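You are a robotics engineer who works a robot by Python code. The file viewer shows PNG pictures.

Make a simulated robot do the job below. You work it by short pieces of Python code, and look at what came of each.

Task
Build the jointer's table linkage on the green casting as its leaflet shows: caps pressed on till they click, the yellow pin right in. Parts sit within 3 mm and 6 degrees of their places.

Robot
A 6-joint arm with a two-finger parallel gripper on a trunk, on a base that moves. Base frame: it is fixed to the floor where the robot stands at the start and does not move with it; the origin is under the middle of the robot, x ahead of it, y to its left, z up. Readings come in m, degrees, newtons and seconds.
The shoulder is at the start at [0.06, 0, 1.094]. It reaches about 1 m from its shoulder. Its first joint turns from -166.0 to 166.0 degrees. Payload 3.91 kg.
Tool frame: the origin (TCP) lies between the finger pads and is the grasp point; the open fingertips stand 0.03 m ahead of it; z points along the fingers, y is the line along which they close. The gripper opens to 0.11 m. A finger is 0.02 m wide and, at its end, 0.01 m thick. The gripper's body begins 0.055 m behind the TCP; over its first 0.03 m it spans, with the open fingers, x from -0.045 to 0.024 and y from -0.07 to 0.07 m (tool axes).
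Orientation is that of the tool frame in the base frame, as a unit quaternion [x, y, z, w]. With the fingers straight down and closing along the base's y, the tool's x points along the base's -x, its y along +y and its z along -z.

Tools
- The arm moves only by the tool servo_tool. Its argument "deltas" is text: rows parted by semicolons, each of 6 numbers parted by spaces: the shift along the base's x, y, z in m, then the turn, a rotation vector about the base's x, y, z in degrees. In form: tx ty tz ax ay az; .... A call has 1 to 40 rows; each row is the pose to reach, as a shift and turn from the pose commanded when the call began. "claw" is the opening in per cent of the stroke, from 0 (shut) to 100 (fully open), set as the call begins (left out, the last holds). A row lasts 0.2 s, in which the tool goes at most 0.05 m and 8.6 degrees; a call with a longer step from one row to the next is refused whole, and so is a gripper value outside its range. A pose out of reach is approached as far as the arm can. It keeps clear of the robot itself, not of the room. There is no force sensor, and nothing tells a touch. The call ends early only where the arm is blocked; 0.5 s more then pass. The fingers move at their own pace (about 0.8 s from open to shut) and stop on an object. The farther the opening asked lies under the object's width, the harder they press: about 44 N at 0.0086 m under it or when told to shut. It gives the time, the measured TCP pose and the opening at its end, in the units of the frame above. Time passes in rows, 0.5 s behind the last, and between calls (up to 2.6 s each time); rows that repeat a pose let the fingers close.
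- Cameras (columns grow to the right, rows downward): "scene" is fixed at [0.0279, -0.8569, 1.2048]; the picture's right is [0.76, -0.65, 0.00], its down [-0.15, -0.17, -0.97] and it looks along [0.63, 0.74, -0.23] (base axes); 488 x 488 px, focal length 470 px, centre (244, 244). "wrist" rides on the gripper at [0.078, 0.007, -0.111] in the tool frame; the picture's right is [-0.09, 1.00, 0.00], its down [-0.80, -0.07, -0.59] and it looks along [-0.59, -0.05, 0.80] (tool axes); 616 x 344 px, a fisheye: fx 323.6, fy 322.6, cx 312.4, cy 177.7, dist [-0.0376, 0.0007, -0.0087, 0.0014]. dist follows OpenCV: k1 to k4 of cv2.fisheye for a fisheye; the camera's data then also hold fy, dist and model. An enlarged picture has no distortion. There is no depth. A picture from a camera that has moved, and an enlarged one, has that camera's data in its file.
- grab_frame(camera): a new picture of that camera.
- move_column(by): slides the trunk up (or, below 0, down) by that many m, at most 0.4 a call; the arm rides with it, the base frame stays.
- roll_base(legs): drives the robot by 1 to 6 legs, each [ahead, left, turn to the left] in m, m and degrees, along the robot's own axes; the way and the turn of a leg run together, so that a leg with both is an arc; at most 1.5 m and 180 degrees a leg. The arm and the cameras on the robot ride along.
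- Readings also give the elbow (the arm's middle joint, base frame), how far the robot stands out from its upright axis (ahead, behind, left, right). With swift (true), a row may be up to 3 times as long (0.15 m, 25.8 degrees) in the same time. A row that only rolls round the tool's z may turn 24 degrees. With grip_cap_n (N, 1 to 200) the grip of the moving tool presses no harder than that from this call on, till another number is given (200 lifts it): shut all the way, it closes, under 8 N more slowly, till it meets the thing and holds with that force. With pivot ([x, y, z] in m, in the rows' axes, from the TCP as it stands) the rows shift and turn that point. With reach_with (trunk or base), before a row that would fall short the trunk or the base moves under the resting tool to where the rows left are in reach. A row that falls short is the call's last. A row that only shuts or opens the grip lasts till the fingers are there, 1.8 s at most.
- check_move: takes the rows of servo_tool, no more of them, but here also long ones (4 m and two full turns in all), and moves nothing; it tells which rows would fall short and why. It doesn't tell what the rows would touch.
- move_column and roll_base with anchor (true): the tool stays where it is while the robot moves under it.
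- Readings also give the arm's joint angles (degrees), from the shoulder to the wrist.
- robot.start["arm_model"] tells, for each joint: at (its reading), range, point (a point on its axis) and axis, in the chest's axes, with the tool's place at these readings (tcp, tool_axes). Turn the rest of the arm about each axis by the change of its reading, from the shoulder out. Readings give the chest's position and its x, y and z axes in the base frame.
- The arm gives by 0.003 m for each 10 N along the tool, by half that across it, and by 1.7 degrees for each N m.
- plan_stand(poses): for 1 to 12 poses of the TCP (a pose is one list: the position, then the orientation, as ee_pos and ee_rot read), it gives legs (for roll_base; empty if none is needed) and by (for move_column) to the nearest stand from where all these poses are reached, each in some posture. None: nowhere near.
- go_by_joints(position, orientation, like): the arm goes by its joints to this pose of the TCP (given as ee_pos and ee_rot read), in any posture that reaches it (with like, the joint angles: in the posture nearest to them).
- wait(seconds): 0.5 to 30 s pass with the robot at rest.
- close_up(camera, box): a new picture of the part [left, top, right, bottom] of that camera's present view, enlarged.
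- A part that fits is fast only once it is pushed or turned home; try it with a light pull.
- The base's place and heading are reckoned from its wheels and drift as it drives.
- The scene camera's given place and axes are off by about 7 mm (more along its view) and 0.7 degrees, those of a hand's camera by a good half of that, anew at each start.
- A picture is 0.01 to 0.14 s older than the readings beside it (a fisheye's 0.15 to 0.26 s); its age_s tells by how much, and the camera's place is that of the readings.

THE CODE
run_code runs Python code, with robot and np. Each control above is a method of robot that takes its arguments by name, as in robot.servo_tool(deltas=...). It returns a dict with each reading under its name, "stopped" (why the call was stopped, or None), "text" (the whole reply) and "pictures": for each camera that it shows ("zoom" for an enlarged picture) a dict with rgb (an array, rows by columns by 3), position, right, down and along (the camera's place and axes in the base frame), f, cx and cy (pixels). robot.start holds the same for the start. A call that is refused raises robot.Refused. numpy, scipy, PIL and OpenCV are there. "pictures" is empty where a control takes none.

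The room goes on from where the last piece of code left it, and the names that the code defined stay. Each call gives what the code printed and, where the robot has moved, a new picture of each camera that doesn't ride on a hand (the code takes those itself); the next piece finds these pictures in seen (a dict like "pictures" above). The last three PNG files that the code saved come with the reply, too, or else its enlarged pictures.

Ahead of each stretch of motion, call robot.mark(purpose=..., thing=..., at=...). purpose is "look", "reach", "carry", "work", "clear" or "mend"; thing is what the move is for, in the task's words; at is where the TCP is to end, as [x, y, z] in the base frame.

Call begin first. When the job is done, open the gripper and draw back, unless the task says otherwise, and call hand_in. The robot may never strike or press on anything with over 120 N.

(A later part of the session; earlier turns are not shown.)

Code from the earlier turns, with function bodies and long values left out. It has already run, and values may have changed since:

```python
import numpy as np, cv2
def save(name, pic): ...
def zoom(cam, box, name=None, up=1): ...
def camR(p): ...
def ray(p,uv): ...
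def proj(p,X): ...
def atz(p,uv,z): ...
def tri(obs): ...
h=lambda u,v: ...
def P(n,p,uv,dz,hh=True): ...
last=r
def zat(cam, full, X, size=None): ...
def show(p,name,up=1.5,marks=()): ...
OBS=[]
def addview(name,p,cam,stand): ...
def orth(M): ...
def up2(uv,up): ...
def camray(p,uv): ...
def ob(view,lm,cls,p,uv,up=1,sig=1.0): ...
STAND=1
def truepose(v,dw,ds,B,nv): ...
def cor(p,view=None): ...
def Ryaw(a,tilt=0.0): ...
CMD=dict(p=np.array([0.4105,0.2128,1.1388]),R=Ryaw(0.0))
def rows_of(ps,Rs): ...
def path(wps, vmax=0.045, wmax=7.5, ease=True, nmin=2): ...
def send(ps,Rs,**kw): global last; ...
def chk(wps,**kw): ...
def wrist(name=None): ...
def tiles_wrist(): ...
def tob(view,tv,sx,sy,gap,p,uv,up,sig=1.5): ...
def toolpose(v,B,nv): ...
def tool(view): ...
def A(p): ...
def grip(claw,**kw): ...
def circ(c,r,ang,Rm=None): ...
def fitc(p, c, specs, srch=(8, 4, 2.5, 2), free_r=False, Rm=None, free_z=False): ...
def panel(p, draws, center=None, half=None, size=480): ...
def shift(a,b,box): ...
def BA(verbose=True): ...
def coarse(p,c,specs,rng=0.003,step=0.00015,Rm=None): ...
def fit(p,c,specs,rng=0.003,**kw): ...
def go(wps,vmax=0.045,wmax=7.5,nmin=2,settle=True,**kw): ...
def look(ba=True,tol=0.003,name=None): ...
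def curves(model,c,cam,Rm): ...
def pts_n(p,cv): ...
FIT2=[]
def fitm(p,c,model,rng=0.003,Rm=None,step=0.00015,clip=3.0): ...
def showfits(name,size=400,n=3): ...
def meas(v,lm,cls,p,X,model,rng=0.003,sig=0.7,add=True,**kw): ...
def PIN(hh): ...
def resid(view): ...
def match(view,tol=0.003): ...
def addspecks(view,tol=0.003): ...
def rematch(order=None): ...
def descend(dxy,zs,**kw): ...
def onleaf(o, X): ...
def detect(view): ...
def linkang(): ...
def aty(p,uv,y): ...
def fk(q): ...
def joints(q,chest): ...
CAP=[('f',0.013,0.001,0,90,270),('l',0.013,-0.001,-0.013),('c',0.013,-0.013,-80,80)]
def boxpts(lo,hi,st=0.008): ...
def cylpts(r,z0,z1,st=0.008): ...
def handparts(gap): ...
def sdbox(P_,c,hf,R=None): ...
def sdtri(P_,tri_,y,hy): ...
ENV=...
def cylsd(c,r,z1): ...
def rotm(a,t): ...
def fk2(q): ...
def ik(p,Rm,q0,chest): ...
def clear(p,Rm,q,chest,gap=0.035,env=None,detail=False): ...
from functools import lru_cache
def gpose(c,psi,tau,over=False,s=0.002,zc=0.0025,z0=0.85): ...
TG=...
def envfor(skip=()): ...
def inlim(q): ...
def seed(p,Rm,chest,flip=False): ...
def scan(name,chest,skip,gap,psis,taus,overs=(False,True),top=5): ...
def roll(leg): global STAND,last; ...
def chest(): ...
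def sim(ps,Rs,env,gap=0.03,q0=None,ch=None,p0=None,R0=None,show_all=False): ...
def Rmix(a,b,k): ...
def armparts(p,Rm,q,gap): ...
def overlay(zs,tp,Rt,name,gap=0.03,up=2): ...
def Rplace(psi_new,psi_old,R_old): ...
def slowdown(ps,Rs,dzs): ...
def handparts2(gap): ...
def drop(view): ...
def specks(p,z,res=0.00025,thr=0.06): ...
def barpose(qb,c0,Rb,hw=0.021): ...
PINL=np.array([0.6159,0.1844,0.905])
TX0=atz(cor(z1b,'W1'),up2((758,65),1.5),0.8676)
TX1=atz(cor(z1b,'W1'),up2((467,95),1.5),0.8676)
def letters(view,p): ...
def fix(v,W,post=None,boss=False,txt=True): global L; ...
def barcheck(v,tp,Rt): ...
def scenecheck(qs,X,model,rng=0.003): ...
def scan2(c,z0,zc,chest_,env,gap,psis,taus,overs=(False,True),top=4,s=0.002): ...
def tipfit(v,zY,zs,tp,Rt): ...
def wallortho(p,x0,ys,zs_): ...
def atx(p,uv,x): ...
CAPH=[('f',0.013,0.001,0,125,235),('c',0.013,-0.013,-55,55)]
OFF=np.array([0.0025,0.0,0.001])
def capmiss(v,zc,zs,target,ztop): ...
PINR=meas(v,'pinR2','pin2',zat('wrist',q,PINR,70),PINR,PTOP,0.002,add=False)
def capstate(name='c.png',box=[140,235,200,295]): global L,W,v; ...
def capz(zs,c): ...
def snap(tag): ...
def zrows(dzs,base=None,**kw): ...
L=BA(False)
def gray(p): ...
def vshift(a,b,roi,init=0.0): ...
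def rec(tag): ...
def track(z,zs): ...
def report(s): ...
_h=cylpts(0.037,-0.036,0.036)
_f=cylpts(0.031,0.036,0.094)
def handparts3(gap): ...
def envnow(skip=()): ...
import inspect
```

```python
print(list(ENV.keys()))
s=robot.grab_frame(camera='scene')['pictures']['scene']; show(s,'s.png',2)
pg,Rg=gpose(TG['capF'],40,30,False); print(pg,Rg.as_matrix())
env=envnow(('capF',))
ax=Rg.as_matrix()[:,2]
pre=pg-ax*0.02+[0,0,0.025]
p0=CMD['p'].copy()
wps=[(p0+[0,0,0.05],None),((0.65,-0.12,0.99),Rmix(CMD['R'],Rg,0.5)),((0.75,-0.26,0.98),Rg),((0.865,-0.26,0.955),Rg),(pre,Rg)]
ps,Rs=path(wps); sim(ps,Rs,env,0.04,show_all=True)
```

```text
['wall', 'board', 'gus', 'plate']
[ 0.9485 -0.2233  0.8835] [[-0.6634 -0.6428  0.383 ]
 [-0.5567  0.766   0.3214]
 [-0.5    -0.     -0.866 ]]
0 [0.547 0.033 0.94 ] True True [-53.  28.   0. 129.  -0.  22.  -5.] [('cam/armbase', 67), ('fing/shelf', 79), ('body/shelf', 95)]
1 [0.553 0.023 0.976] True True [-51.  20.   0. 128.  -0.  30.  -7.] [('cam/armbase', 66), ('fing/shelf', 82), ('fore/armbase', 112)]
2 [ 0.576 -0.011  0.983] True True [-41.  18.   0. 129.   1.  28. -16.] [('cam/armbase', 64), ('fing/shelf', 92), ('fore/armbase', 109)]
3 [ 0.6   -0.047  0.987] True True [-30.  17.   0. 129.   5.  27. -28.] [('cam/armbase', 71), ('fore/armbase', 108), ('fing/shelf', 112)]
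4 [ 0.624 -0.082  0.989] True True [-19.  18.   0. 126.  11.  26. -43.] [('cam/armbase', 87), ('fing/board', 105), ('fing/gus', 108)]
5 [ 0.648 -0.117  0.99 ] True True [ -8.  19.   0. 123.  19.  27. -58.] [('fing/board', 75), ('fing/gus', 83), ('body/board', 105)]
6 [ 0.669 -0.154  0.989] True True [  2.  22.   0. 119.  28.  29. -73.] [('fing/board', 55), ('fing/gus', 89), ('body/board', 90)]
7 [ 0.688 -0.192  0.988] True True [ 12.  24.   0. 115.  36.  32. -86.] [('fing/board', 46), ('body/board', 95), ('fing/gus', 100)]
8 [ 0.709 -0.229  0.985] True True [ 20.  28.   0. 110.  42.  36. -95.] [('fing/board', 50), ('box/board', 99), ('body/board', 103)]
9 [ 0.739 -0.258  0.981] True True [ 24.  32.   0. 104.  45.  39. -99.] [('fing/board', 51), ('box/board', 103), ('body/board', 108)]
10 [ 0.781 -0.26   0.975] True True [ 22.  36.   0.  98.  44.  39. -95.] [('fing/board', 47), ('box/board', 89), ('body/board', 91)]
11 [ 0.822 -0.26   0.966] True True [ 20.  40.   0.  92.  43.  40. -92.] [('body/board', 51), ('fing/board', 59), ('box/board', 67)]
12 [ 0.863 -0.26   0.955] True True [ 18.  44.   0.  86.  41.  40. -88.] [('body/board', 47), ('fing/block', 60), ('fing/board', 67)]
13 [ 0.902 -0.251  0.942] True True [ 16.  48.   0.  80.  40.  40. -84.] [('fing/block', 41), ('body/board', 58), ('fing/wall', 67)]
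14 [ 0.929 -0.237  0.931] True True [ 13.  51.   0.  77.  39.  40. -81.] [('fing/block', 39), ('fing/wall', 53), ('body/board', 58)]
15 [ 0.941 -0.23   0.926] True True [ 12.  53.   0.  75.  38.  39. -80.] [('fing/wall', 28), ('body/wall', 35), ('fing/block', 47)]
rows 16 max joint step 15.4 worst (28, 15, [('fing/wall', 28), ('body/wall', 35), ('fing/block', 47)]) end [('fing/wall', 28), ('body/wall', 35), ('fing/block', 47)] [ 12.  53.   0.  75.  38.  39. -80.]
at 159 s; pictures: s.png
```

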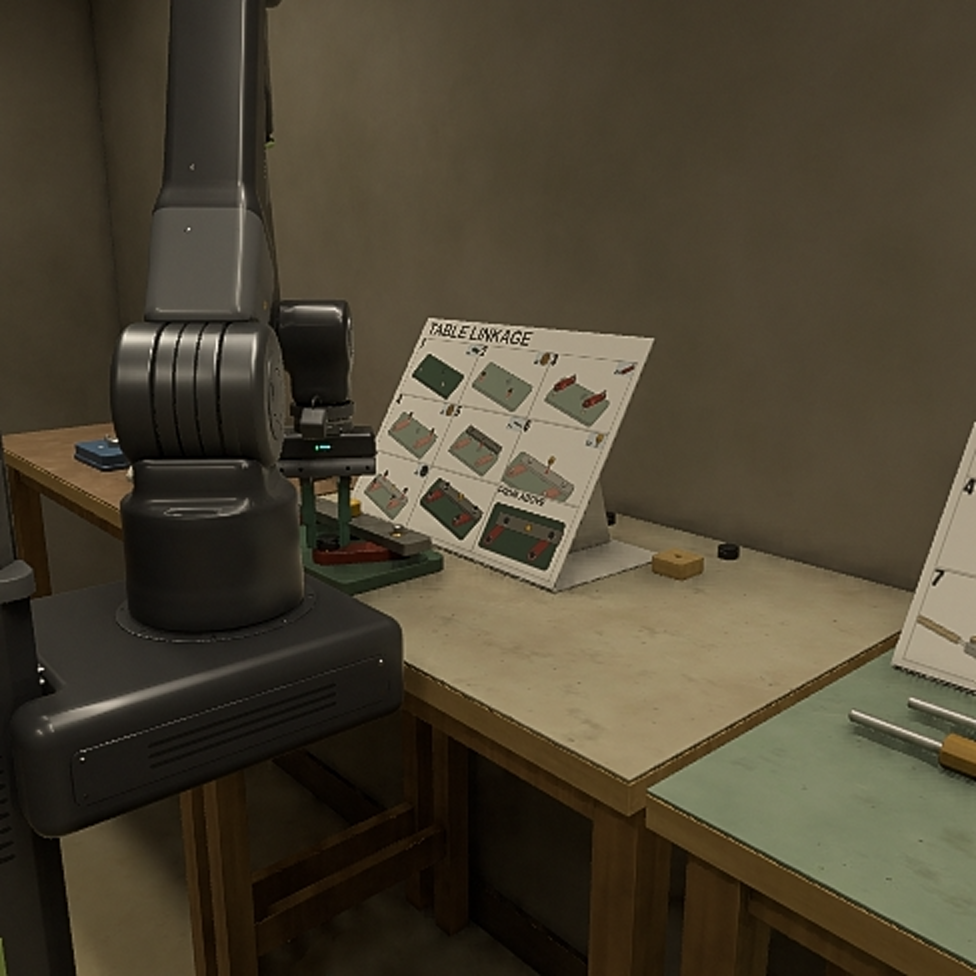

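```python
robot.mark(purpose='clear',thing='first black cap on the right post',at=[float(x) for x in CMD['p']+[0,0,0.05]])
grip(37)
pre=pg-ax*0.018+[0,0,0.015]
robot.mark(purpose='reach',thing='second black cap',at=[float(x) for x in pg])
p0=CMD['p'].copy()
wps=[(p0+[0,0,0.05],None),((0.65,-0.12,0.99),Rmix(CMD['R'],Rg,0.5)),((0.75,-0.255,0.98),Rg),((0.865,-0.26,0.955),Rg),(A(pre),Rg)]
ps,Rs=path(wps); sim(ps,Rs,env,0.042)
go(wps)
v,W=look(name='w.png'); L=BA(False); tp,Rt=tool(v); print(tp,tp-CMD['p'],np.degrees((Rt*CMD['R'].inv()).as_rotvec()))
zs=zoom('scene',[120,220,240,310],'z.png',2)
```

```text
t 159.8 cmd [0.547  0.0325 0.919 ] err mm [ 3.5  0.5 -0.9] rot [ 0.11 -0.2  -0.18] gap 0.0403 trunk [-0.51, 0.03] q [-53.1, 33.2, 0.0, 129.6, -0.2, 16.9, -5.7]
rows 16 max joint step 15.3 worst (29, 15, [('fing/wall', 29), ('body/wall', 37), ('fing/block', 39)]) end [('fing/wall', 29), ('body/wall', 37), ('fing/block', 39)] [ 12.  54.   0.  75.  40.  38. -81.]
t 164.4 cmd [ 0.9391 -0.229   0.9131] err mm [ 4.9  1.1 -2.1] rot [0.   0.   0.21] gap 0.0403 trunk [-0.51, 0.03] q [12.2, 53.9, 0.0, 75.1, 39.5, 38.5, -81.3]
W56 specks (8, 19, array([-0.9, -1.5]))
[ 0.9429 -0.2281  0.9119] [ 0.0038  0.0009 -0.0011] [-0.0544  0.0788  0.1831]
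at 164 s; pictures: scene, w.png, z.png
```

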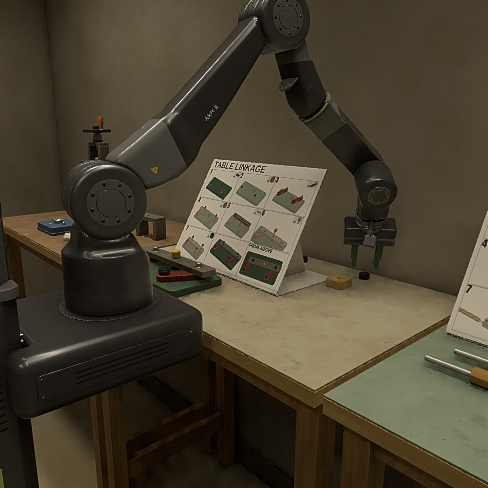

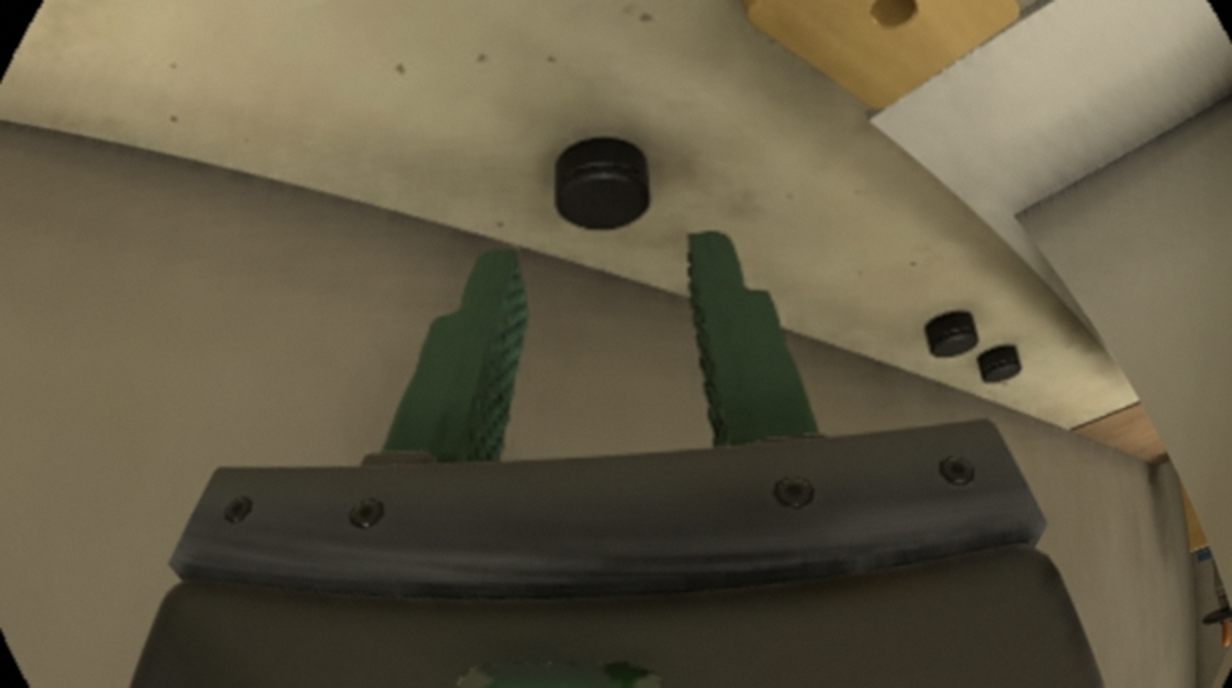

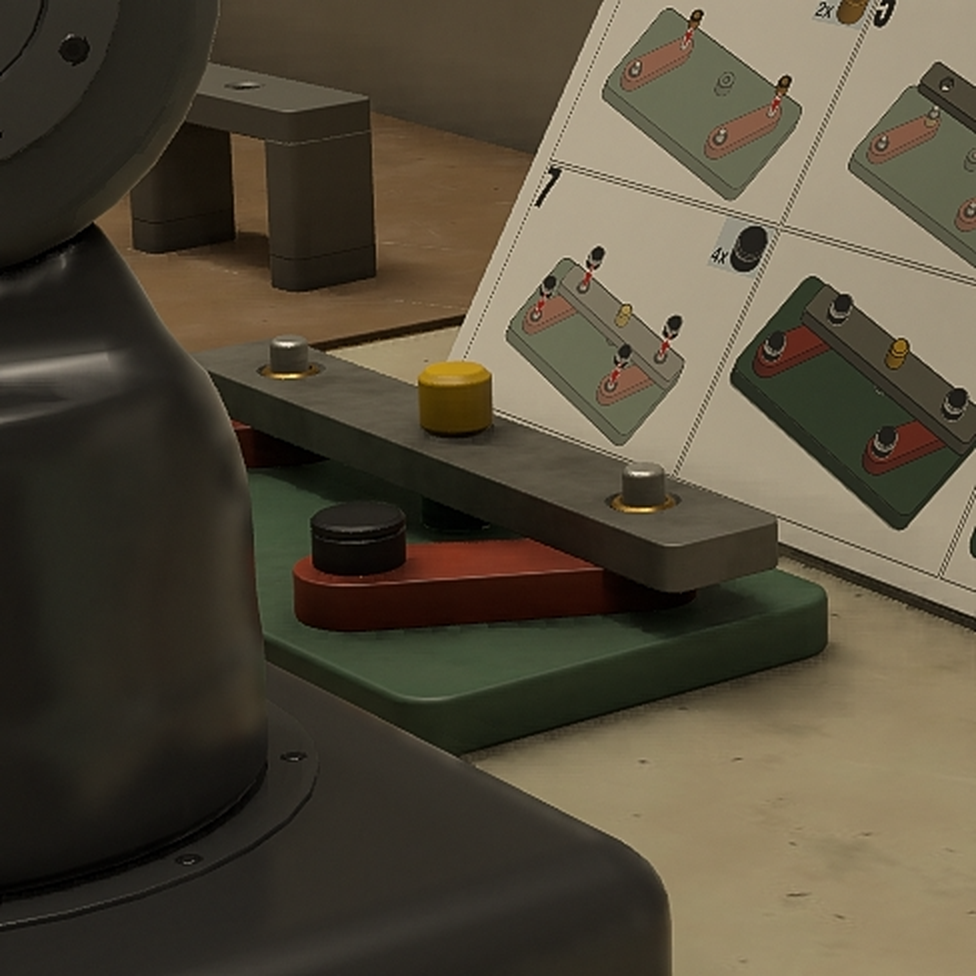

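```python
print(resid(v))
q=cor(W,v); FIT2.clear()
for k in ('capF','capH','capI'):
    print(k,L[k]); meas(v,k,'cap',zat('wrist',q,L[k]-[0,0,0.006],80 if k=='capF' else 60),L[k],CAP,0.004,add=False)
showfits('f.png',400,3)
print([o[2] for o in OBS if o[1]=='capF'], [o[0] for o in OBS if o[1]=='capF'])
S=seen['scene']; qs=cor(S); zs=zat('scene',qs,L['capF']+[0,0,0.02],60); overlay(zs,tp,Rt,'o.png',gap=0.0403,up=2)
```

```text
[('k88', [0.935, -0.265], [-0.1, -0.1], ['W41', 'W42', 'W56']), ('k89', [0.947, -0.281], [0.2, -0.0], ['W41', 'W42', 'W56']), ('k93', [0.928, -0.251], [-0.2, -0.1], ['W41', 'W42', 'W56']), ('k72', [0.934, -0.163], [-0.1, 0.0], ['W24', 'W41', 'W42', 'W56']), ('k70', [0.931, -0.089], [0.3, -0.1], ['W24', 'W25', 'W26', 'W56']), ('k94', [0.949, -0.102], [-0.0, -0.1], ['W42', 'W56']), ('k71', [0.991, -0.069], [-0.3, 0.2], ['W24', 'W25', 'W26', 'W30', 'W31', 'W42', 'W56']), ('k68', [0.927, 0.071], [0.2, 0.2], ['W24', 'W25', 'W26', 'W30', 'W31', 'W56'])]
capF [ 0.9549 -0.2178  0.863 ]
W56 capF [ 0.9549 -0.2179  0.863 ] (0.58, 62, 96)
capH [ 0.9491 -0.0223  0.863 ]
W56 capH [ 0.9491 -0.0224  0.863 ] (0.49, 70, 96)
capI [0.9511 0.0481 0.863 ]
W56 capI [0.951  0.0483 0.863 ] (0.41, 70, 96)
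[array([0.2475, 0.06  , 0.967 ]), array([-0.496 , -0.1761,  0.8503])] ['S', 'W41']
at 164 s; pictures: f.png, o.png
```

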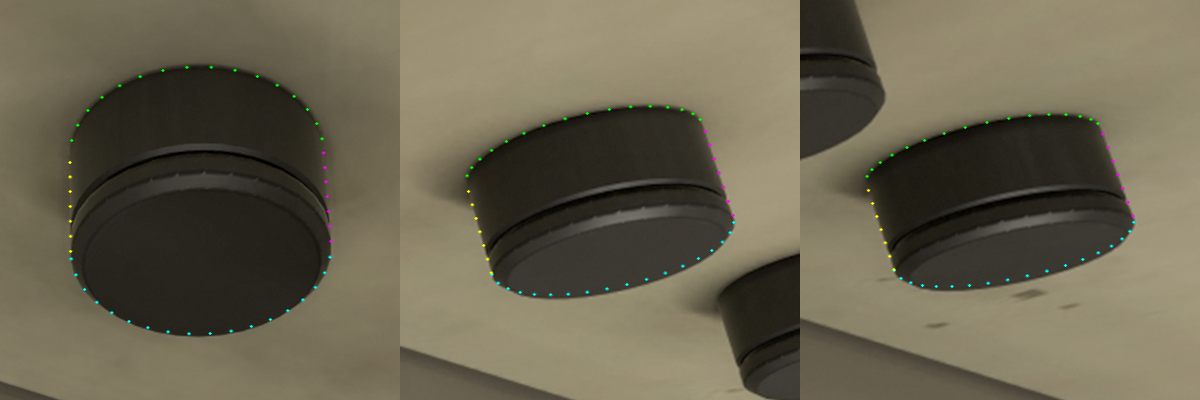

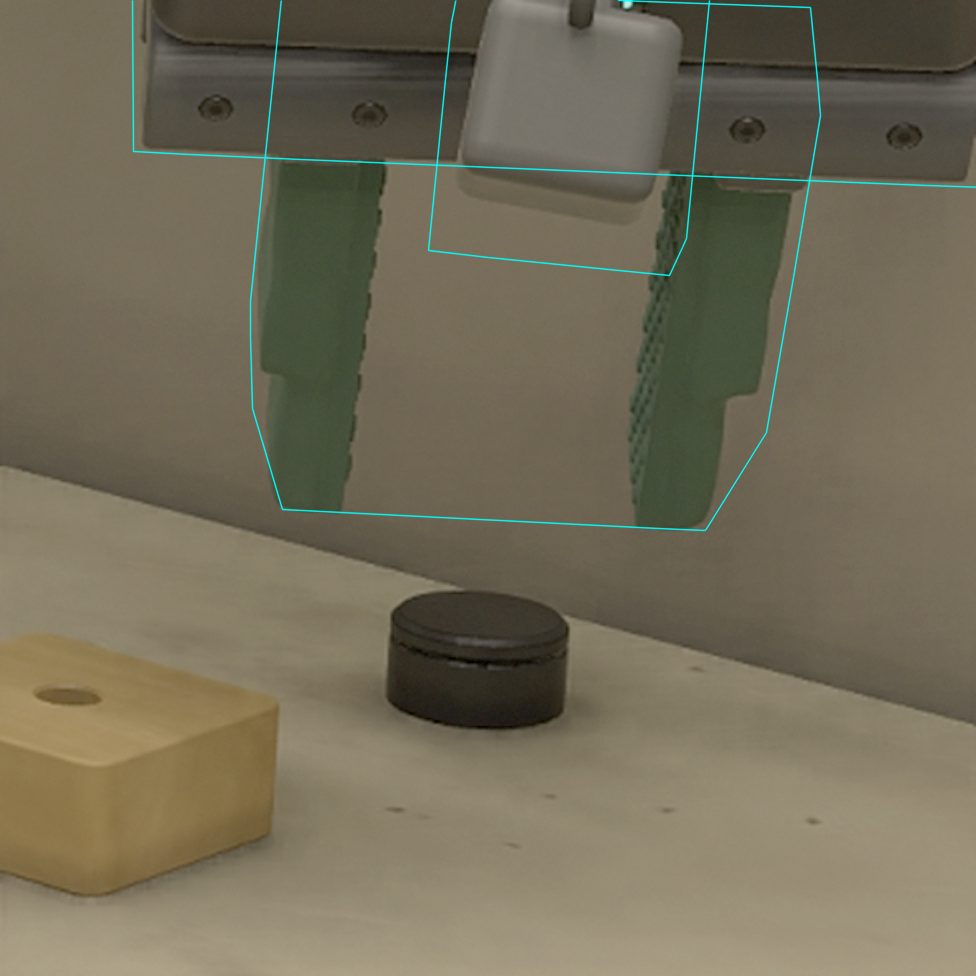

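```python
OFF=tp-CMD['p']; print(OFF)
pg,Rg=gpose((0.9549,-0.2179),40,30,False,s=0.002,zc=0.0025)
p0=CMD['p'].copy(); p1=A(pg)
ks=[0.35,0.7,0.9,1.0,1.0]
ps=[np.r_[p0[:2]+(p1[:2]-p0[:2])*min(1,k/0.85),p0[2]+(p1[2]-p0[2])*k] for k in ks]
sim(ps,[Rg]*len(ps),env,0.0403)
send(ps,[Rg]*len(ps))
v,W=look(name='w.png'); L=BA(False); tp,Rt=tool(v); print(tp,tp-pg,tp-CMD['p'],np.degrees((Rt*CMD['R'].inv()).as_rotvec()))
q=cor(W,v); c=meas(v,'capF','cap',zat('wrist',q,L['capF']-[0,0,0.006],100),L['capF'],CAPH,0.003,add=False); print('cap in tool',Rt.inv().apply(c-tp),'want',Rg.inv().apply(np.r_[0.9549,-0.2179,0.863]-pg))
FIT2.clear()
zs=zat('scene',qs,L['capF']+[0,0,0.005],50); show(zs,'z.png',2)
```

```text
[ 0.0038  0.0009 -0.0011]
rows 5 max joint step 1.2 worst (24, 2, [('fing/wall', 24), ('fing/block', 31), ('body/wall', 31)]) end [('fing/wall', 24), ('fing/block', 29), ('body/wall', 31)] [ 12.  57.   0.  75.  42.  36. -83.]
t 165.6 cmd [ 0.9447 -0.2242  0.8846] err mm [ 3.3  1.4 -1.4] rot [-0.03  0.11  0.22] gap 0.0403 trunk [-0.51, 0.03] q [11.7, 57.2, 0.0, 73.9, 41.2, 36.6, -83.1]
W57 specks (14, 15, array([-0.8,  0.8]))
[ 0.9483 -0.2228  0.8842] [-0.0002  0.0005  0.0007] [ 0.0036  0.0014 -0.0004] [-0.0395  0.1183  0.255 ]
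W57 capF [ 0.955  -0.2178  0.863 ] (0.3, 23, 44)
cap in tool [ 0.0034 -0.0006  0.0225] want [0.003  0.     0.0219]
at 166 s; pictures: scene, w.png, z.png
```

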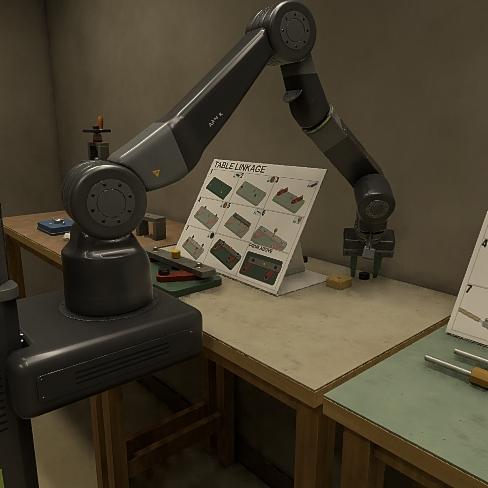

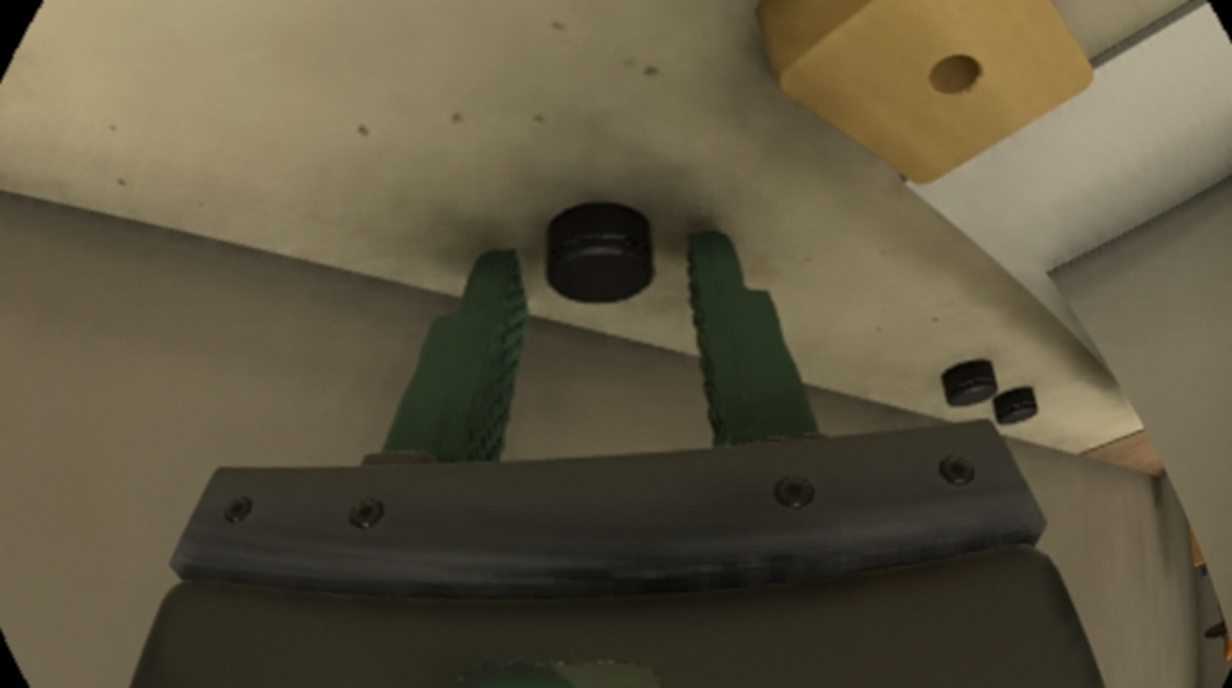

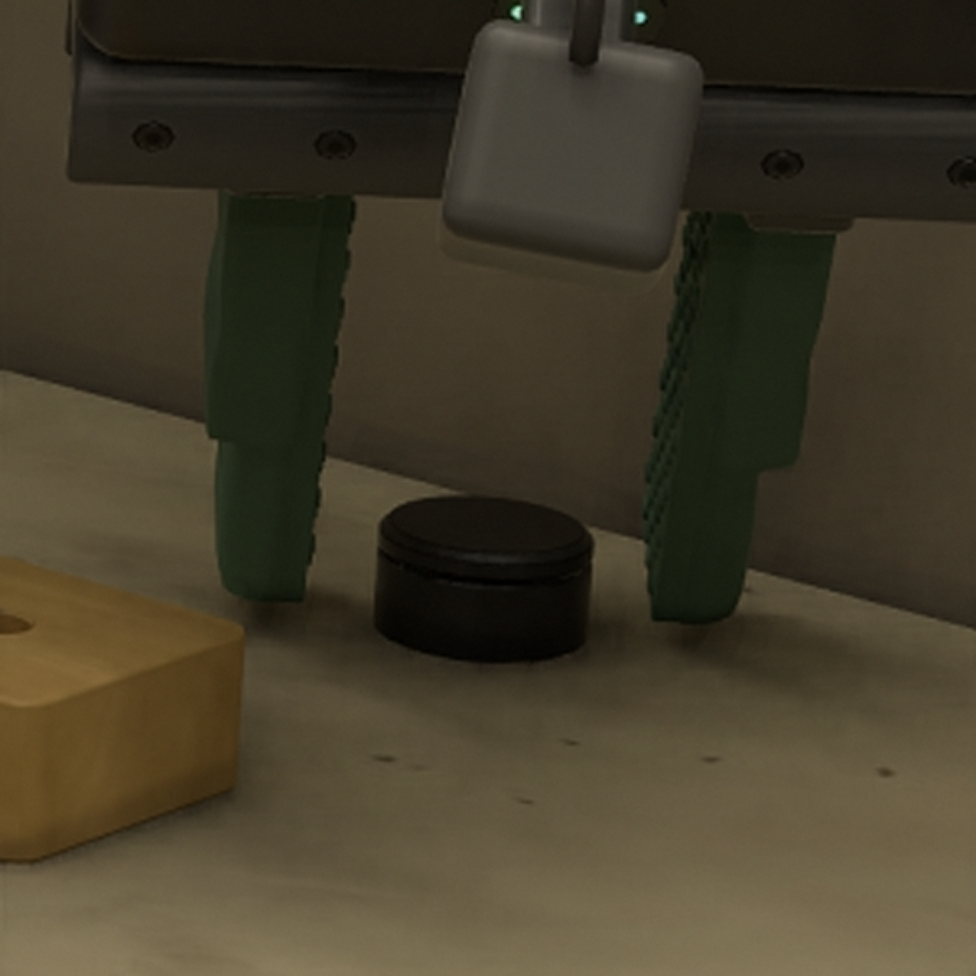

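```python
p1=CMD['p']+[0.0002,-0.0004,-0.0008]
send([p1]*4,[Rg]*4,claw=0)
v,W=look(name='w.png'); L=BA(False); tp,Rt=tool(v); print(tp,tp-pg,tp-CMD['p'],np.degrees((Rt*CMD['R'].inv()).as_rotvec()))
zc=zoom('wrist',[245,70,355,180]); c=meas(v,'capF','cap',zc,L['capF'],CAPH,0.003,add=False); HELD=Rt.inv().apply(c-tp); RH=Rt.inv(); print('held',HELD)
showfits('f.png',700,1)
zs=zat('scene',qs,L['capF']+[0,0,0.005],50); show(zs,'z.png',2)
```

```text
t 167.0 cmd [ 0.9449 -0.2246  0.8838] err mm [ 4.7  1.2 -1.4] rot [-0.06  0.1   0.33] gap 0.0243 trunk [-0.51, 0.03] q [11.7, 57.3, 0.0, 73.9, 41.2, 36.6, -83.1]
W58 specks (12, 15, array([-0.8,  0.6]))
[ 0.9484 -0.2225  0.8829] [-0.0001  0.0008 -0.0006] [ 0.0035  0.0021 -0.0009] [-0.0061  0.2286  0.2087]
W58 capF [ 0.9546 -0.2169  0.863 ] (0.48, 16, 44)
held [0.0027 0.0002 0.0214]
at 167 s; pictures: scene, w.png, f.png, z.png
```

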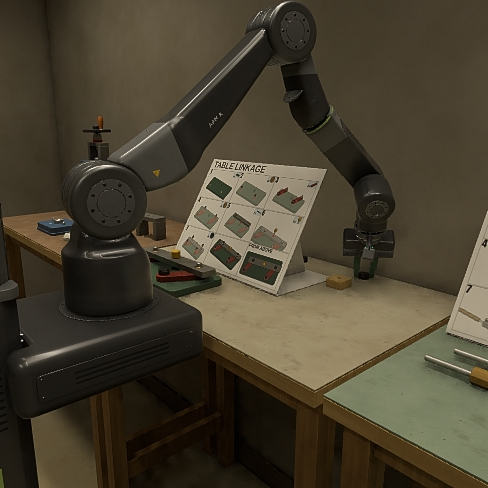

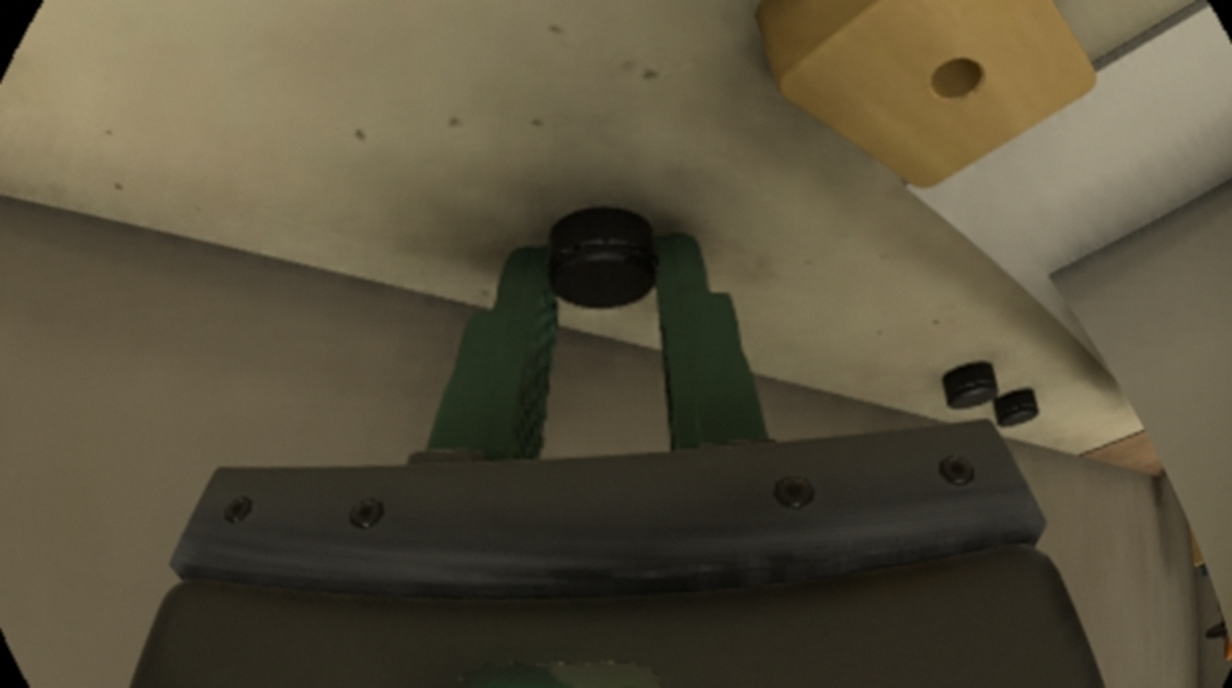

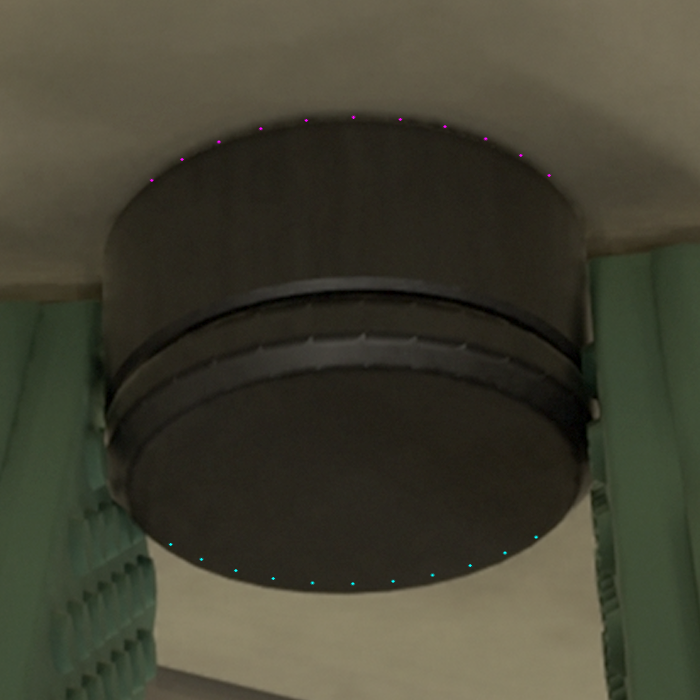

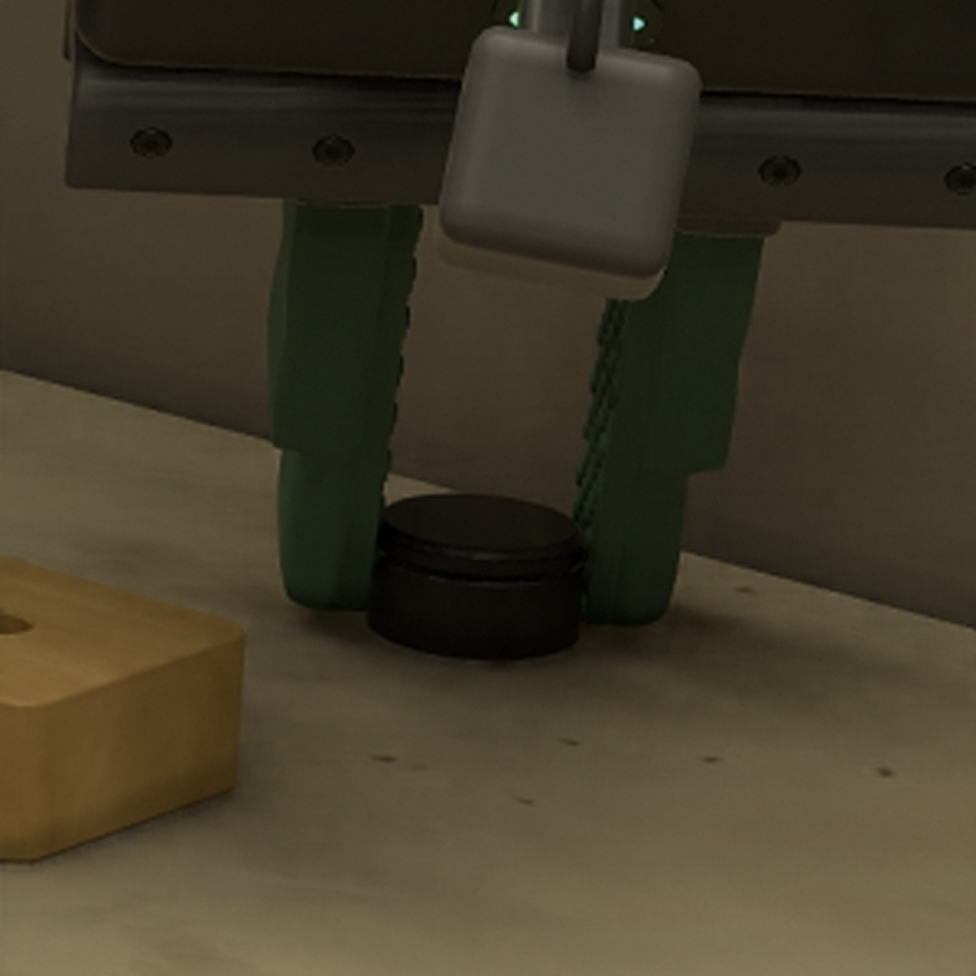

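```python
print(PINR,PINL)
q_=cor(zc,v); 
for M in ([('f',0.013,0.001,0,125,235)],[('f',0.013,0.001,0,125,235),('c',0.013,-0.0035,-60,60)],[('f',0.013,0.001,0,125,235),('c',0.012,0,-60,60)]):
    c,st=fitm(q_,L['capF'],M,0.002); print(c,st,Rt.inv().apply(c-tp))
showfits('f.png',450,3)
env=envnow(('capF',)); env['ypin']=cylsd(np.array([0.618,0.089]),0.012,0.916)
for psi in (40,50,60,70,80,90,100):
    Rp=Rplace(psi,40,Rt); pp=np.r_[0.6202,-0.0064,0.909]-Rp.apply(HELD); Rm=Rp.as_matrix()
    q,ok=ik(pp,Rm,seed(pp,Rm,chest()),chest()); print(psi,ok,inlim(q),q.round(0),clear(pp,Rm,q,chest(),0.04,env,True))
```

```text
[ 0.6202 -0.0064  0.9052] [0.6159 0.1844 0.905 ]
[ 0.9555 -0.2164  0.863 ] (0.31, 22, 22) [ 0.0018 -0.0001  0.0219]
[ 0.9555 -0.2164  0.863 ] (0.19, 43, 46) [ 0.0018 -0.0001  0.0219]
[ 0.9557 -0.2164  0.863 ] (0.73, 41, 46) [ 0.0016 -0.0001  0.022 ]
40 True True [  -7.   33.    0.  130.  118.   18. -148.] [('fing/ypin', 51), ('cam/armbase', 54), ('hous/armbase', 60)]
50 True True [  -9.   32.    0.  127.   98.   20. -136.] [('fing/ypin', 53), ('cam/armbase', 66), ('fing/board', 72)]
60 True True [  -9.   33.    0.  125.   84.   23. -130.] [('fing/ypin', 57), ('fing/board', 72), ('fing/plate', 74)]
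70 True True [ -10.   33.    0.  123.   73.   27. -129.] [('fing/ypin', 62), ('fing/board', 72), ('fing/plate', 73)]
80 True True [ -10.   34.    0.  121.   65.   31. -129.] [('fing/ypin', 66), ('fing/board', 71), ('fing/plate', 71)]
90 True True [ -10.   35.    0.  119.   58.   35. -130.] [('fing/board', 70), ('fing/ypin', 70), ('fing/plate', 71)]
100 True True [ -11.   36.    0.  116.   51.   40. -133.] [('fing/ypin', 67), ('fing/board', 70), ('fing/plate', 71)]
at 167 s; pictures: f.png
```

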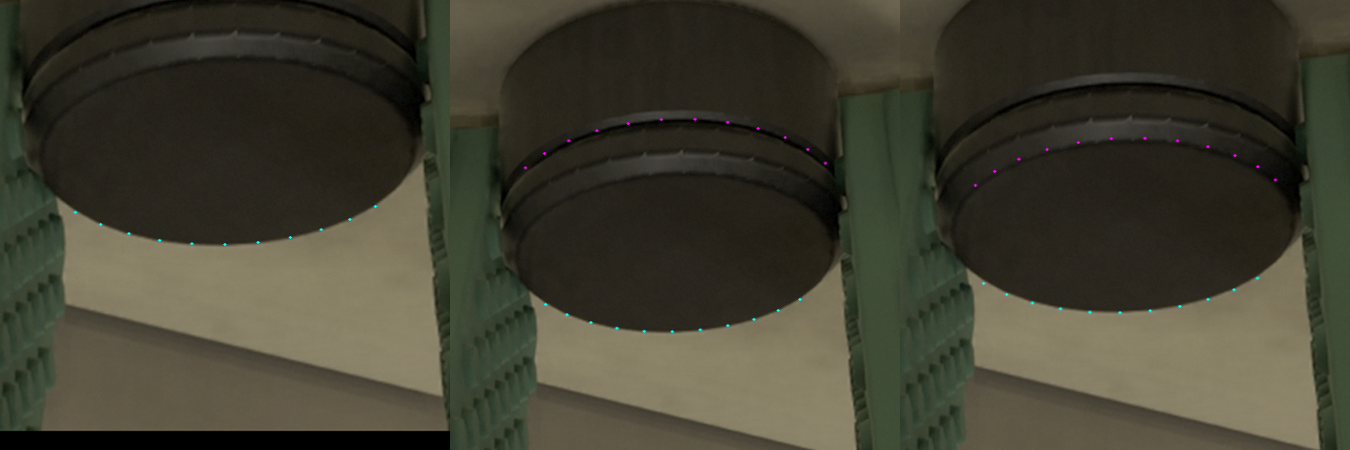

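```python
HELD=np.array([0.0018,-0.0001,0.0219]); RH=Rt.inv()
CAPG=[('f',0.013,0.001,0,125,235),('c',0.013,-0.0035,-60,60)]
Rp=Rplace(90,40,Rg)
OFF=np.array([0.0033,0.0003,-0.0005])
hov=np.r_[0.6202,-0.0064,0.9235]-Rp.apply(HELD)
p0=CMD['p'].copy()
wps=[(p0+[-0.008,-0.007,0.035],None),((0.865,-0.262,0.955),Rg),((0.76,-0.258,0.975),Rmix(Rg,Rp,0.25)),((0.655,-0.16,0.98),Rmix(Rg,Rp,0.75)),(A(hov)+[0,-0.004,0.025],Rp),(A(hov)+[0,0,0.008],Rp)]
ps,Rs=path(wps); ps,Rs=slowdown(ps,Rs,[0.005,0.008,0.008])
sim(ps,Rs,env,0.04,show_all=True)
```

```text
0 [ 0.942 -0.228  0.905] True True [ 12.  55.   0.  75.  40.  38. -82.] [('fing/wall', 25), ('fing/block', 32), ('body/wall', 32)]
1 [ 0.918 -0.244  0.936] True True [ 14.  50.   0.  79.  39.  40. -83.] [('fing/block', 35), ('fing/wall', 39), ('body/wall', 46)]
2 [ 0.88  -0.26   0.951] True True [ 17.  46.   0.  84.  41.  40. -87.] [('fing/block', 42), ('body/board', 57), ('fing/wall', 71)]
3 [ 0.838 -0.262  0.962] True True [ 20.  42.   0.  90.  42.  41. -92.] [('body/board', 50), ('fing/block', 55), ('fing/board', 74)]
4 [ 0.795 -0.26   0.971] True True [ 22.  38.   0.  95.  42.  44. -99.] [('fing/board', 52), ('body/board', 72), ('box/board', 73)]
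5 [ 0.752 -0.257  0.976] True True [  24.   36.    0.   99.   42.   47. -108.] [('fing/board', 48), ('box/board', 83), ('body/board', 88)]
6 [ 0.717 -0.238  0.978] True True [  24.   33.    0.  104.   41.   49. -115.] [('fing/board', 52), ('box/board', 97), ('body/board', 104)]
7 [ 0.687 -0.209  0.979] True True [  22.   31.    0.  108.   41.   49. -120.] [('fing/board', 43), ('body/board', 89), ('fing/plate', 102)]
8 [ 0.662 -0.173  0.98 ] True True [  17.   29.    0.  112.   41.   49. -123.] [('fing/board', 47), ('body/board', 84), ('fing/plate', 98)]
9 [ 0.644 -0.134  0.98 ] True True [  11.   27.    0.  116.   43.   47. -124.] [('fing/board', 66), ('fing/gus', 82), ('body/board', 89)]
10 [ 0.632 -0.092  0.978] True True [   3.   26.    0.  118.   45.   45. -123.] [('fing/board', 79), ('fing/gus', 82), ('body/board', 94)]
11 [ 0.621 -0.049  0.975] True True [  -5.   26.    0.  119.   48.   42. -122.] [('fing/board', 88), ('fing/gus', 92), ('body/board', 100)]
12 [ 0.617 -0.019  0.967] True True [ -11.   27.    0.  119.   51.   39. -121.] [('fing/ypin', 80), ('fing/board', 92), ('body/board', 101)]
13 [ 0.617 -0.016  0.952] True True [ -11.   30.    0.  119.   54.   37. -125.] [('fing/ypin', 73), ('fing/board', 84), ('fing/plate', 89)]
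14 [ 0.617 -0.016  0.947] True True [ -11.   31.    0.  119.   55.   37. -126.] [('fing/ypin', 72), ('fing/board', 82), ('fing/plate', 86)]
15 [ 0.617 -0.016  0.944] True True [ -11.   32.    0.  119.   55.   37. -127.] [('fing/ypin', 72), ('fing/board', 81), ('fing/plate', 85)]
16 [ 0.617 -0.016  0.944] True True [ -11.   32.    0.  119.   55.   37. -127.] [('fing/ypin', 72), ('fing/board', 80), ('fing/plate', 84)]
rows 17 max joint step 8.7 worst (25, 0, [('fing/wall', 25), ('fing/block', 32), ('body/wall', 32)]) end [('fing/ypin', 72), ('fing/board', 80), ('fing/plate', 84)] [ -11.   32.    0.  119.   55.   37. -127.]
at 167 s; pictures: none, as the robot has not moved
```

```python
robot.mark(purpose='carry',thing='second black cap to the right link pin',at=[float(x) for x in hov-[0,0,0.0145]])
send(ps,Rs)
v,W=look(name='w.png'); L=BA(False); tp,Rt=tool(v); print(tp,tp-hov,tp-CMD['p'],np.degrees((Rt*CMD['R'].inv()).as_rotvec()))
zc=zoom('wrist',[245,50,365,170]); show(zc,'c.png',1.5)
zs=zoom('scene',[175,250,225,300]); show(zs,'z.png',1.5)
```

```text
t 171.4 cmd [ 0.6168 -0.0161  0.9439] err mm [ 5.2  0.5 -0.6] rot [-0.16  0.31  0.08] gap 0.0243 trunk [-0.51, 0.03] q [-10.5, 32.0, 0.0, 118.6, 54.6, 37.1, -126.3]
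W59 specks (3, 4, array([-1.4,  3.7]))
[ 0.6208 -0.0149  0.9435] [0.0007 0.0009 0.0001] [ 0.004   0.0012 -0.0004] [-0.1421  0.3236 -0.0196]
at 171 s; pictures: scene, w.png, c.png, z.png
```

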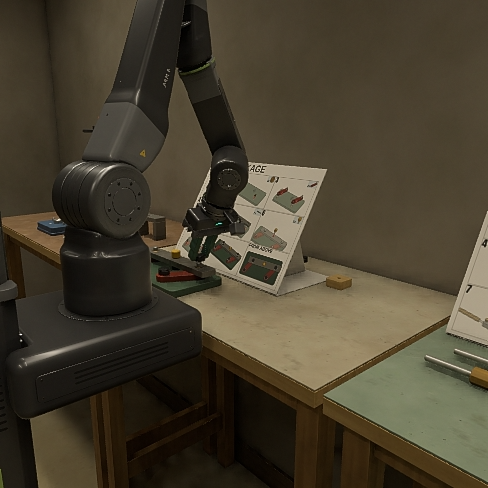

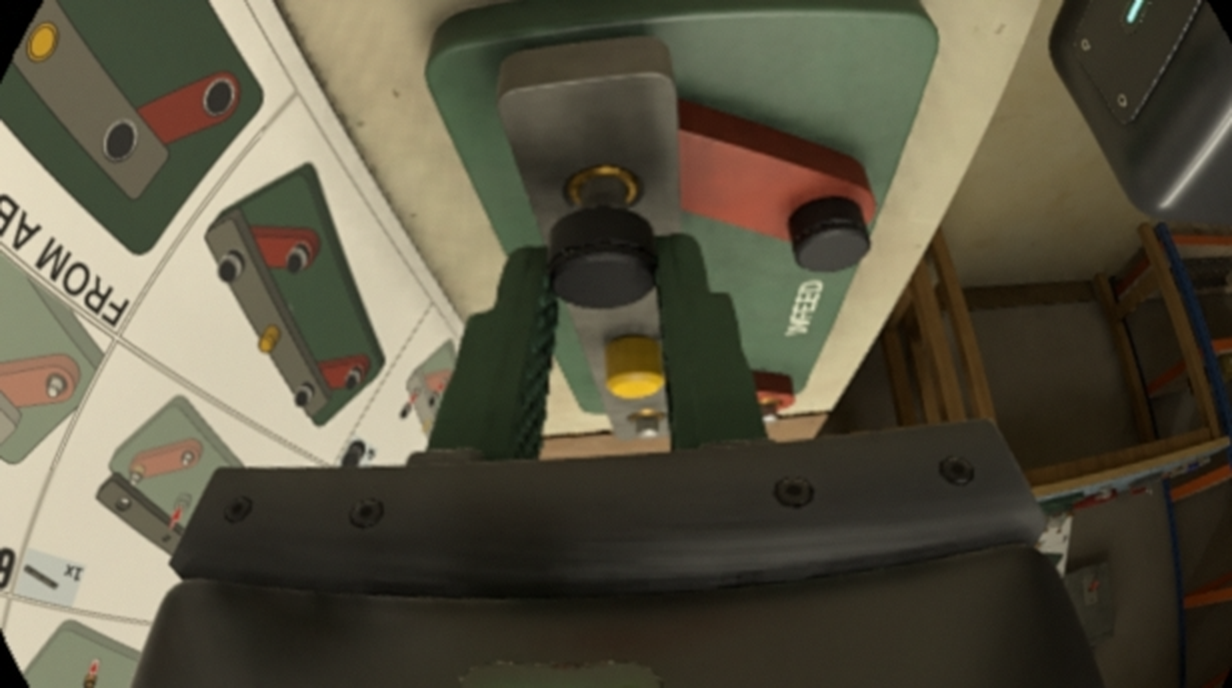

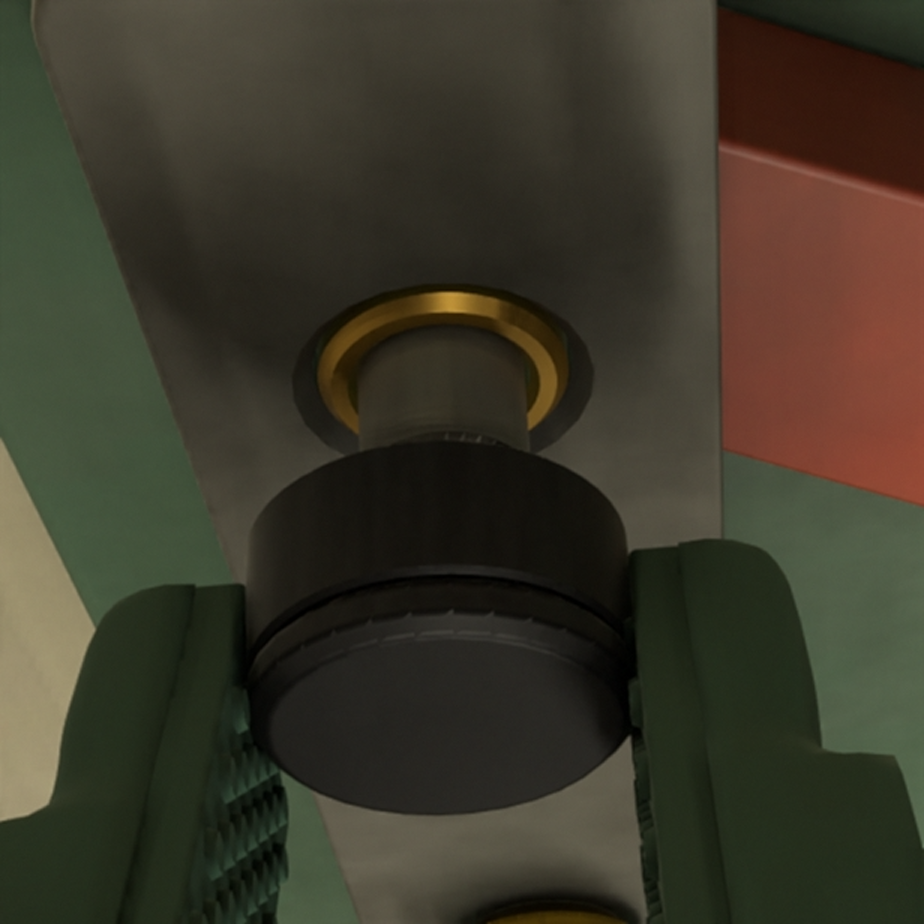

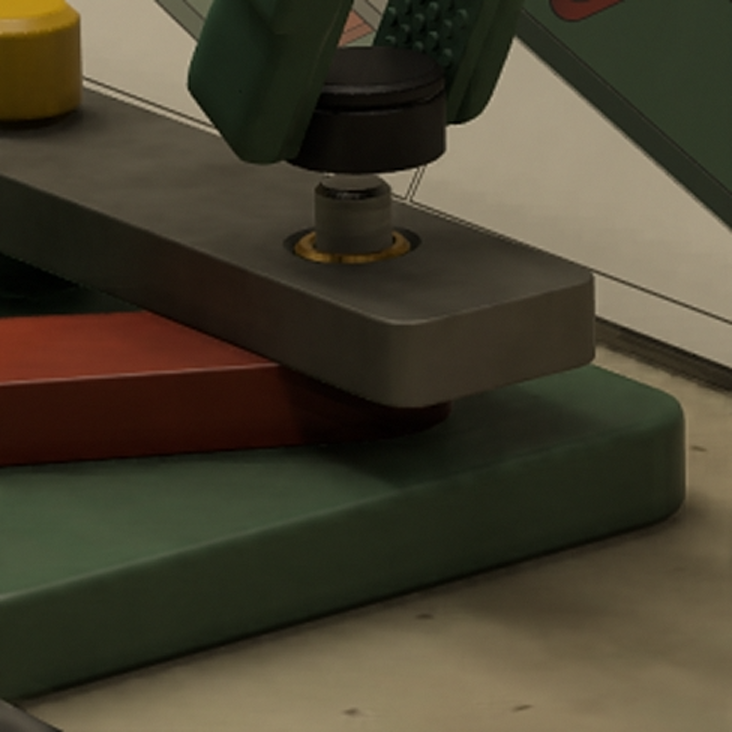

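```python
FIT2.clear()
q=cor(W,v); print('letters',letters(v,zat('wrist',q,(TX0+TX1)/2,110)))
cz=zat('wrist',q,np.r_[0.5503,0.0326,0.890],80); meas(v,'postRcap','',cz,np.r_[0.5503,0.0326,0.895],CAP,0.003,add=False)
L=BA(False); tp,Rt=tool(v); print(tp,tp-CMD['p'],np.degrees((Rt*CMD['R'].inv()).as_rotvec()),[(x[0],x[2]) for x in resid(v)])
Rc=(Rt*RH).as_matrix()
cc=meas(v,'cap','',zc,tp+Rt.apply(HELD),CAPG,0.002,add=False,Rm=Rc)
cb=meas(v,'capb','',zc,tp+Rt.apply(HELD),[('c',0.013,-0.013,-60,60)],0.002,add=False,Rm=Rc)
hc=meas(v,'seat','',zc,np.r_[0.6202,-0.0064,0.8958],[('c',0.0107,0,-110,110)],0.0015,add=False)
hp=meas(v,'pin','',zc,np.r_[0.6202,-0.0064,0.8958],[('l',0.006,0.002,0.007),('c',0.0107,0,-110,110)],0.0015,add=False)
print('held',Rt.inv().apply(cc-tp),Rt.inv().apply(cb-tp),'axis',Rc[:,2],'miss',hc-cc,hc-cb)
qs=cor(zs); scenecheck(qs,cc,[('l',0.013,-0.005,-0.012),('c',0.013,-0.013,-40,80)],0.004); scenecheck(qs,np.r_[hc[:2],0.8958],[('l',0.006,0.002,0.007),('c',0.0107,0,-100,100)],0.003)
showfits('f.png',420,3)
```

```text
letters -5
W59 postRcap [0.55   0.0337 0.895 ] (0.42, 77, 96)
[ 0.6208 -0.0149  0.9435] [ 0.004   0.0012 -0.0004] [-0.1421  0.3236 -0.0196] [('k49', [0.2, 0.0]), ('k99', [-0.2, 0.1]), ('k27', [0.1, 0.3])]
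W59 cap [ 0.6208 -0.0057  0.9236] (0.2, 42, 46)
W59 capb [ 0.6208 -0.0064  0.9236] (0.17, 24, 24)
W59 seat [ 0.6197 -0.006   0.8958] (0.18, 44, 44)
W59 pin [ 0.6197 -0.006   0.8958] (0.4, 67, 72)
held [ 0.0019 -0.0001  0.0218] [ 0.0026 -0.0001  0.0215] axis [ 0.0032 -0.0006  1.    ] miss [-0.0011 -0.0003 -0.0278] [-0.0011  0.0004 -0.0278]
scene minus model mm (right, down) [0.71 0.31] (0.22, 38, 52)
scene minus model mm (right, down) [-0.32  0.16] (0.42, 65, 68)
at 171 s; pictures: f.png
```

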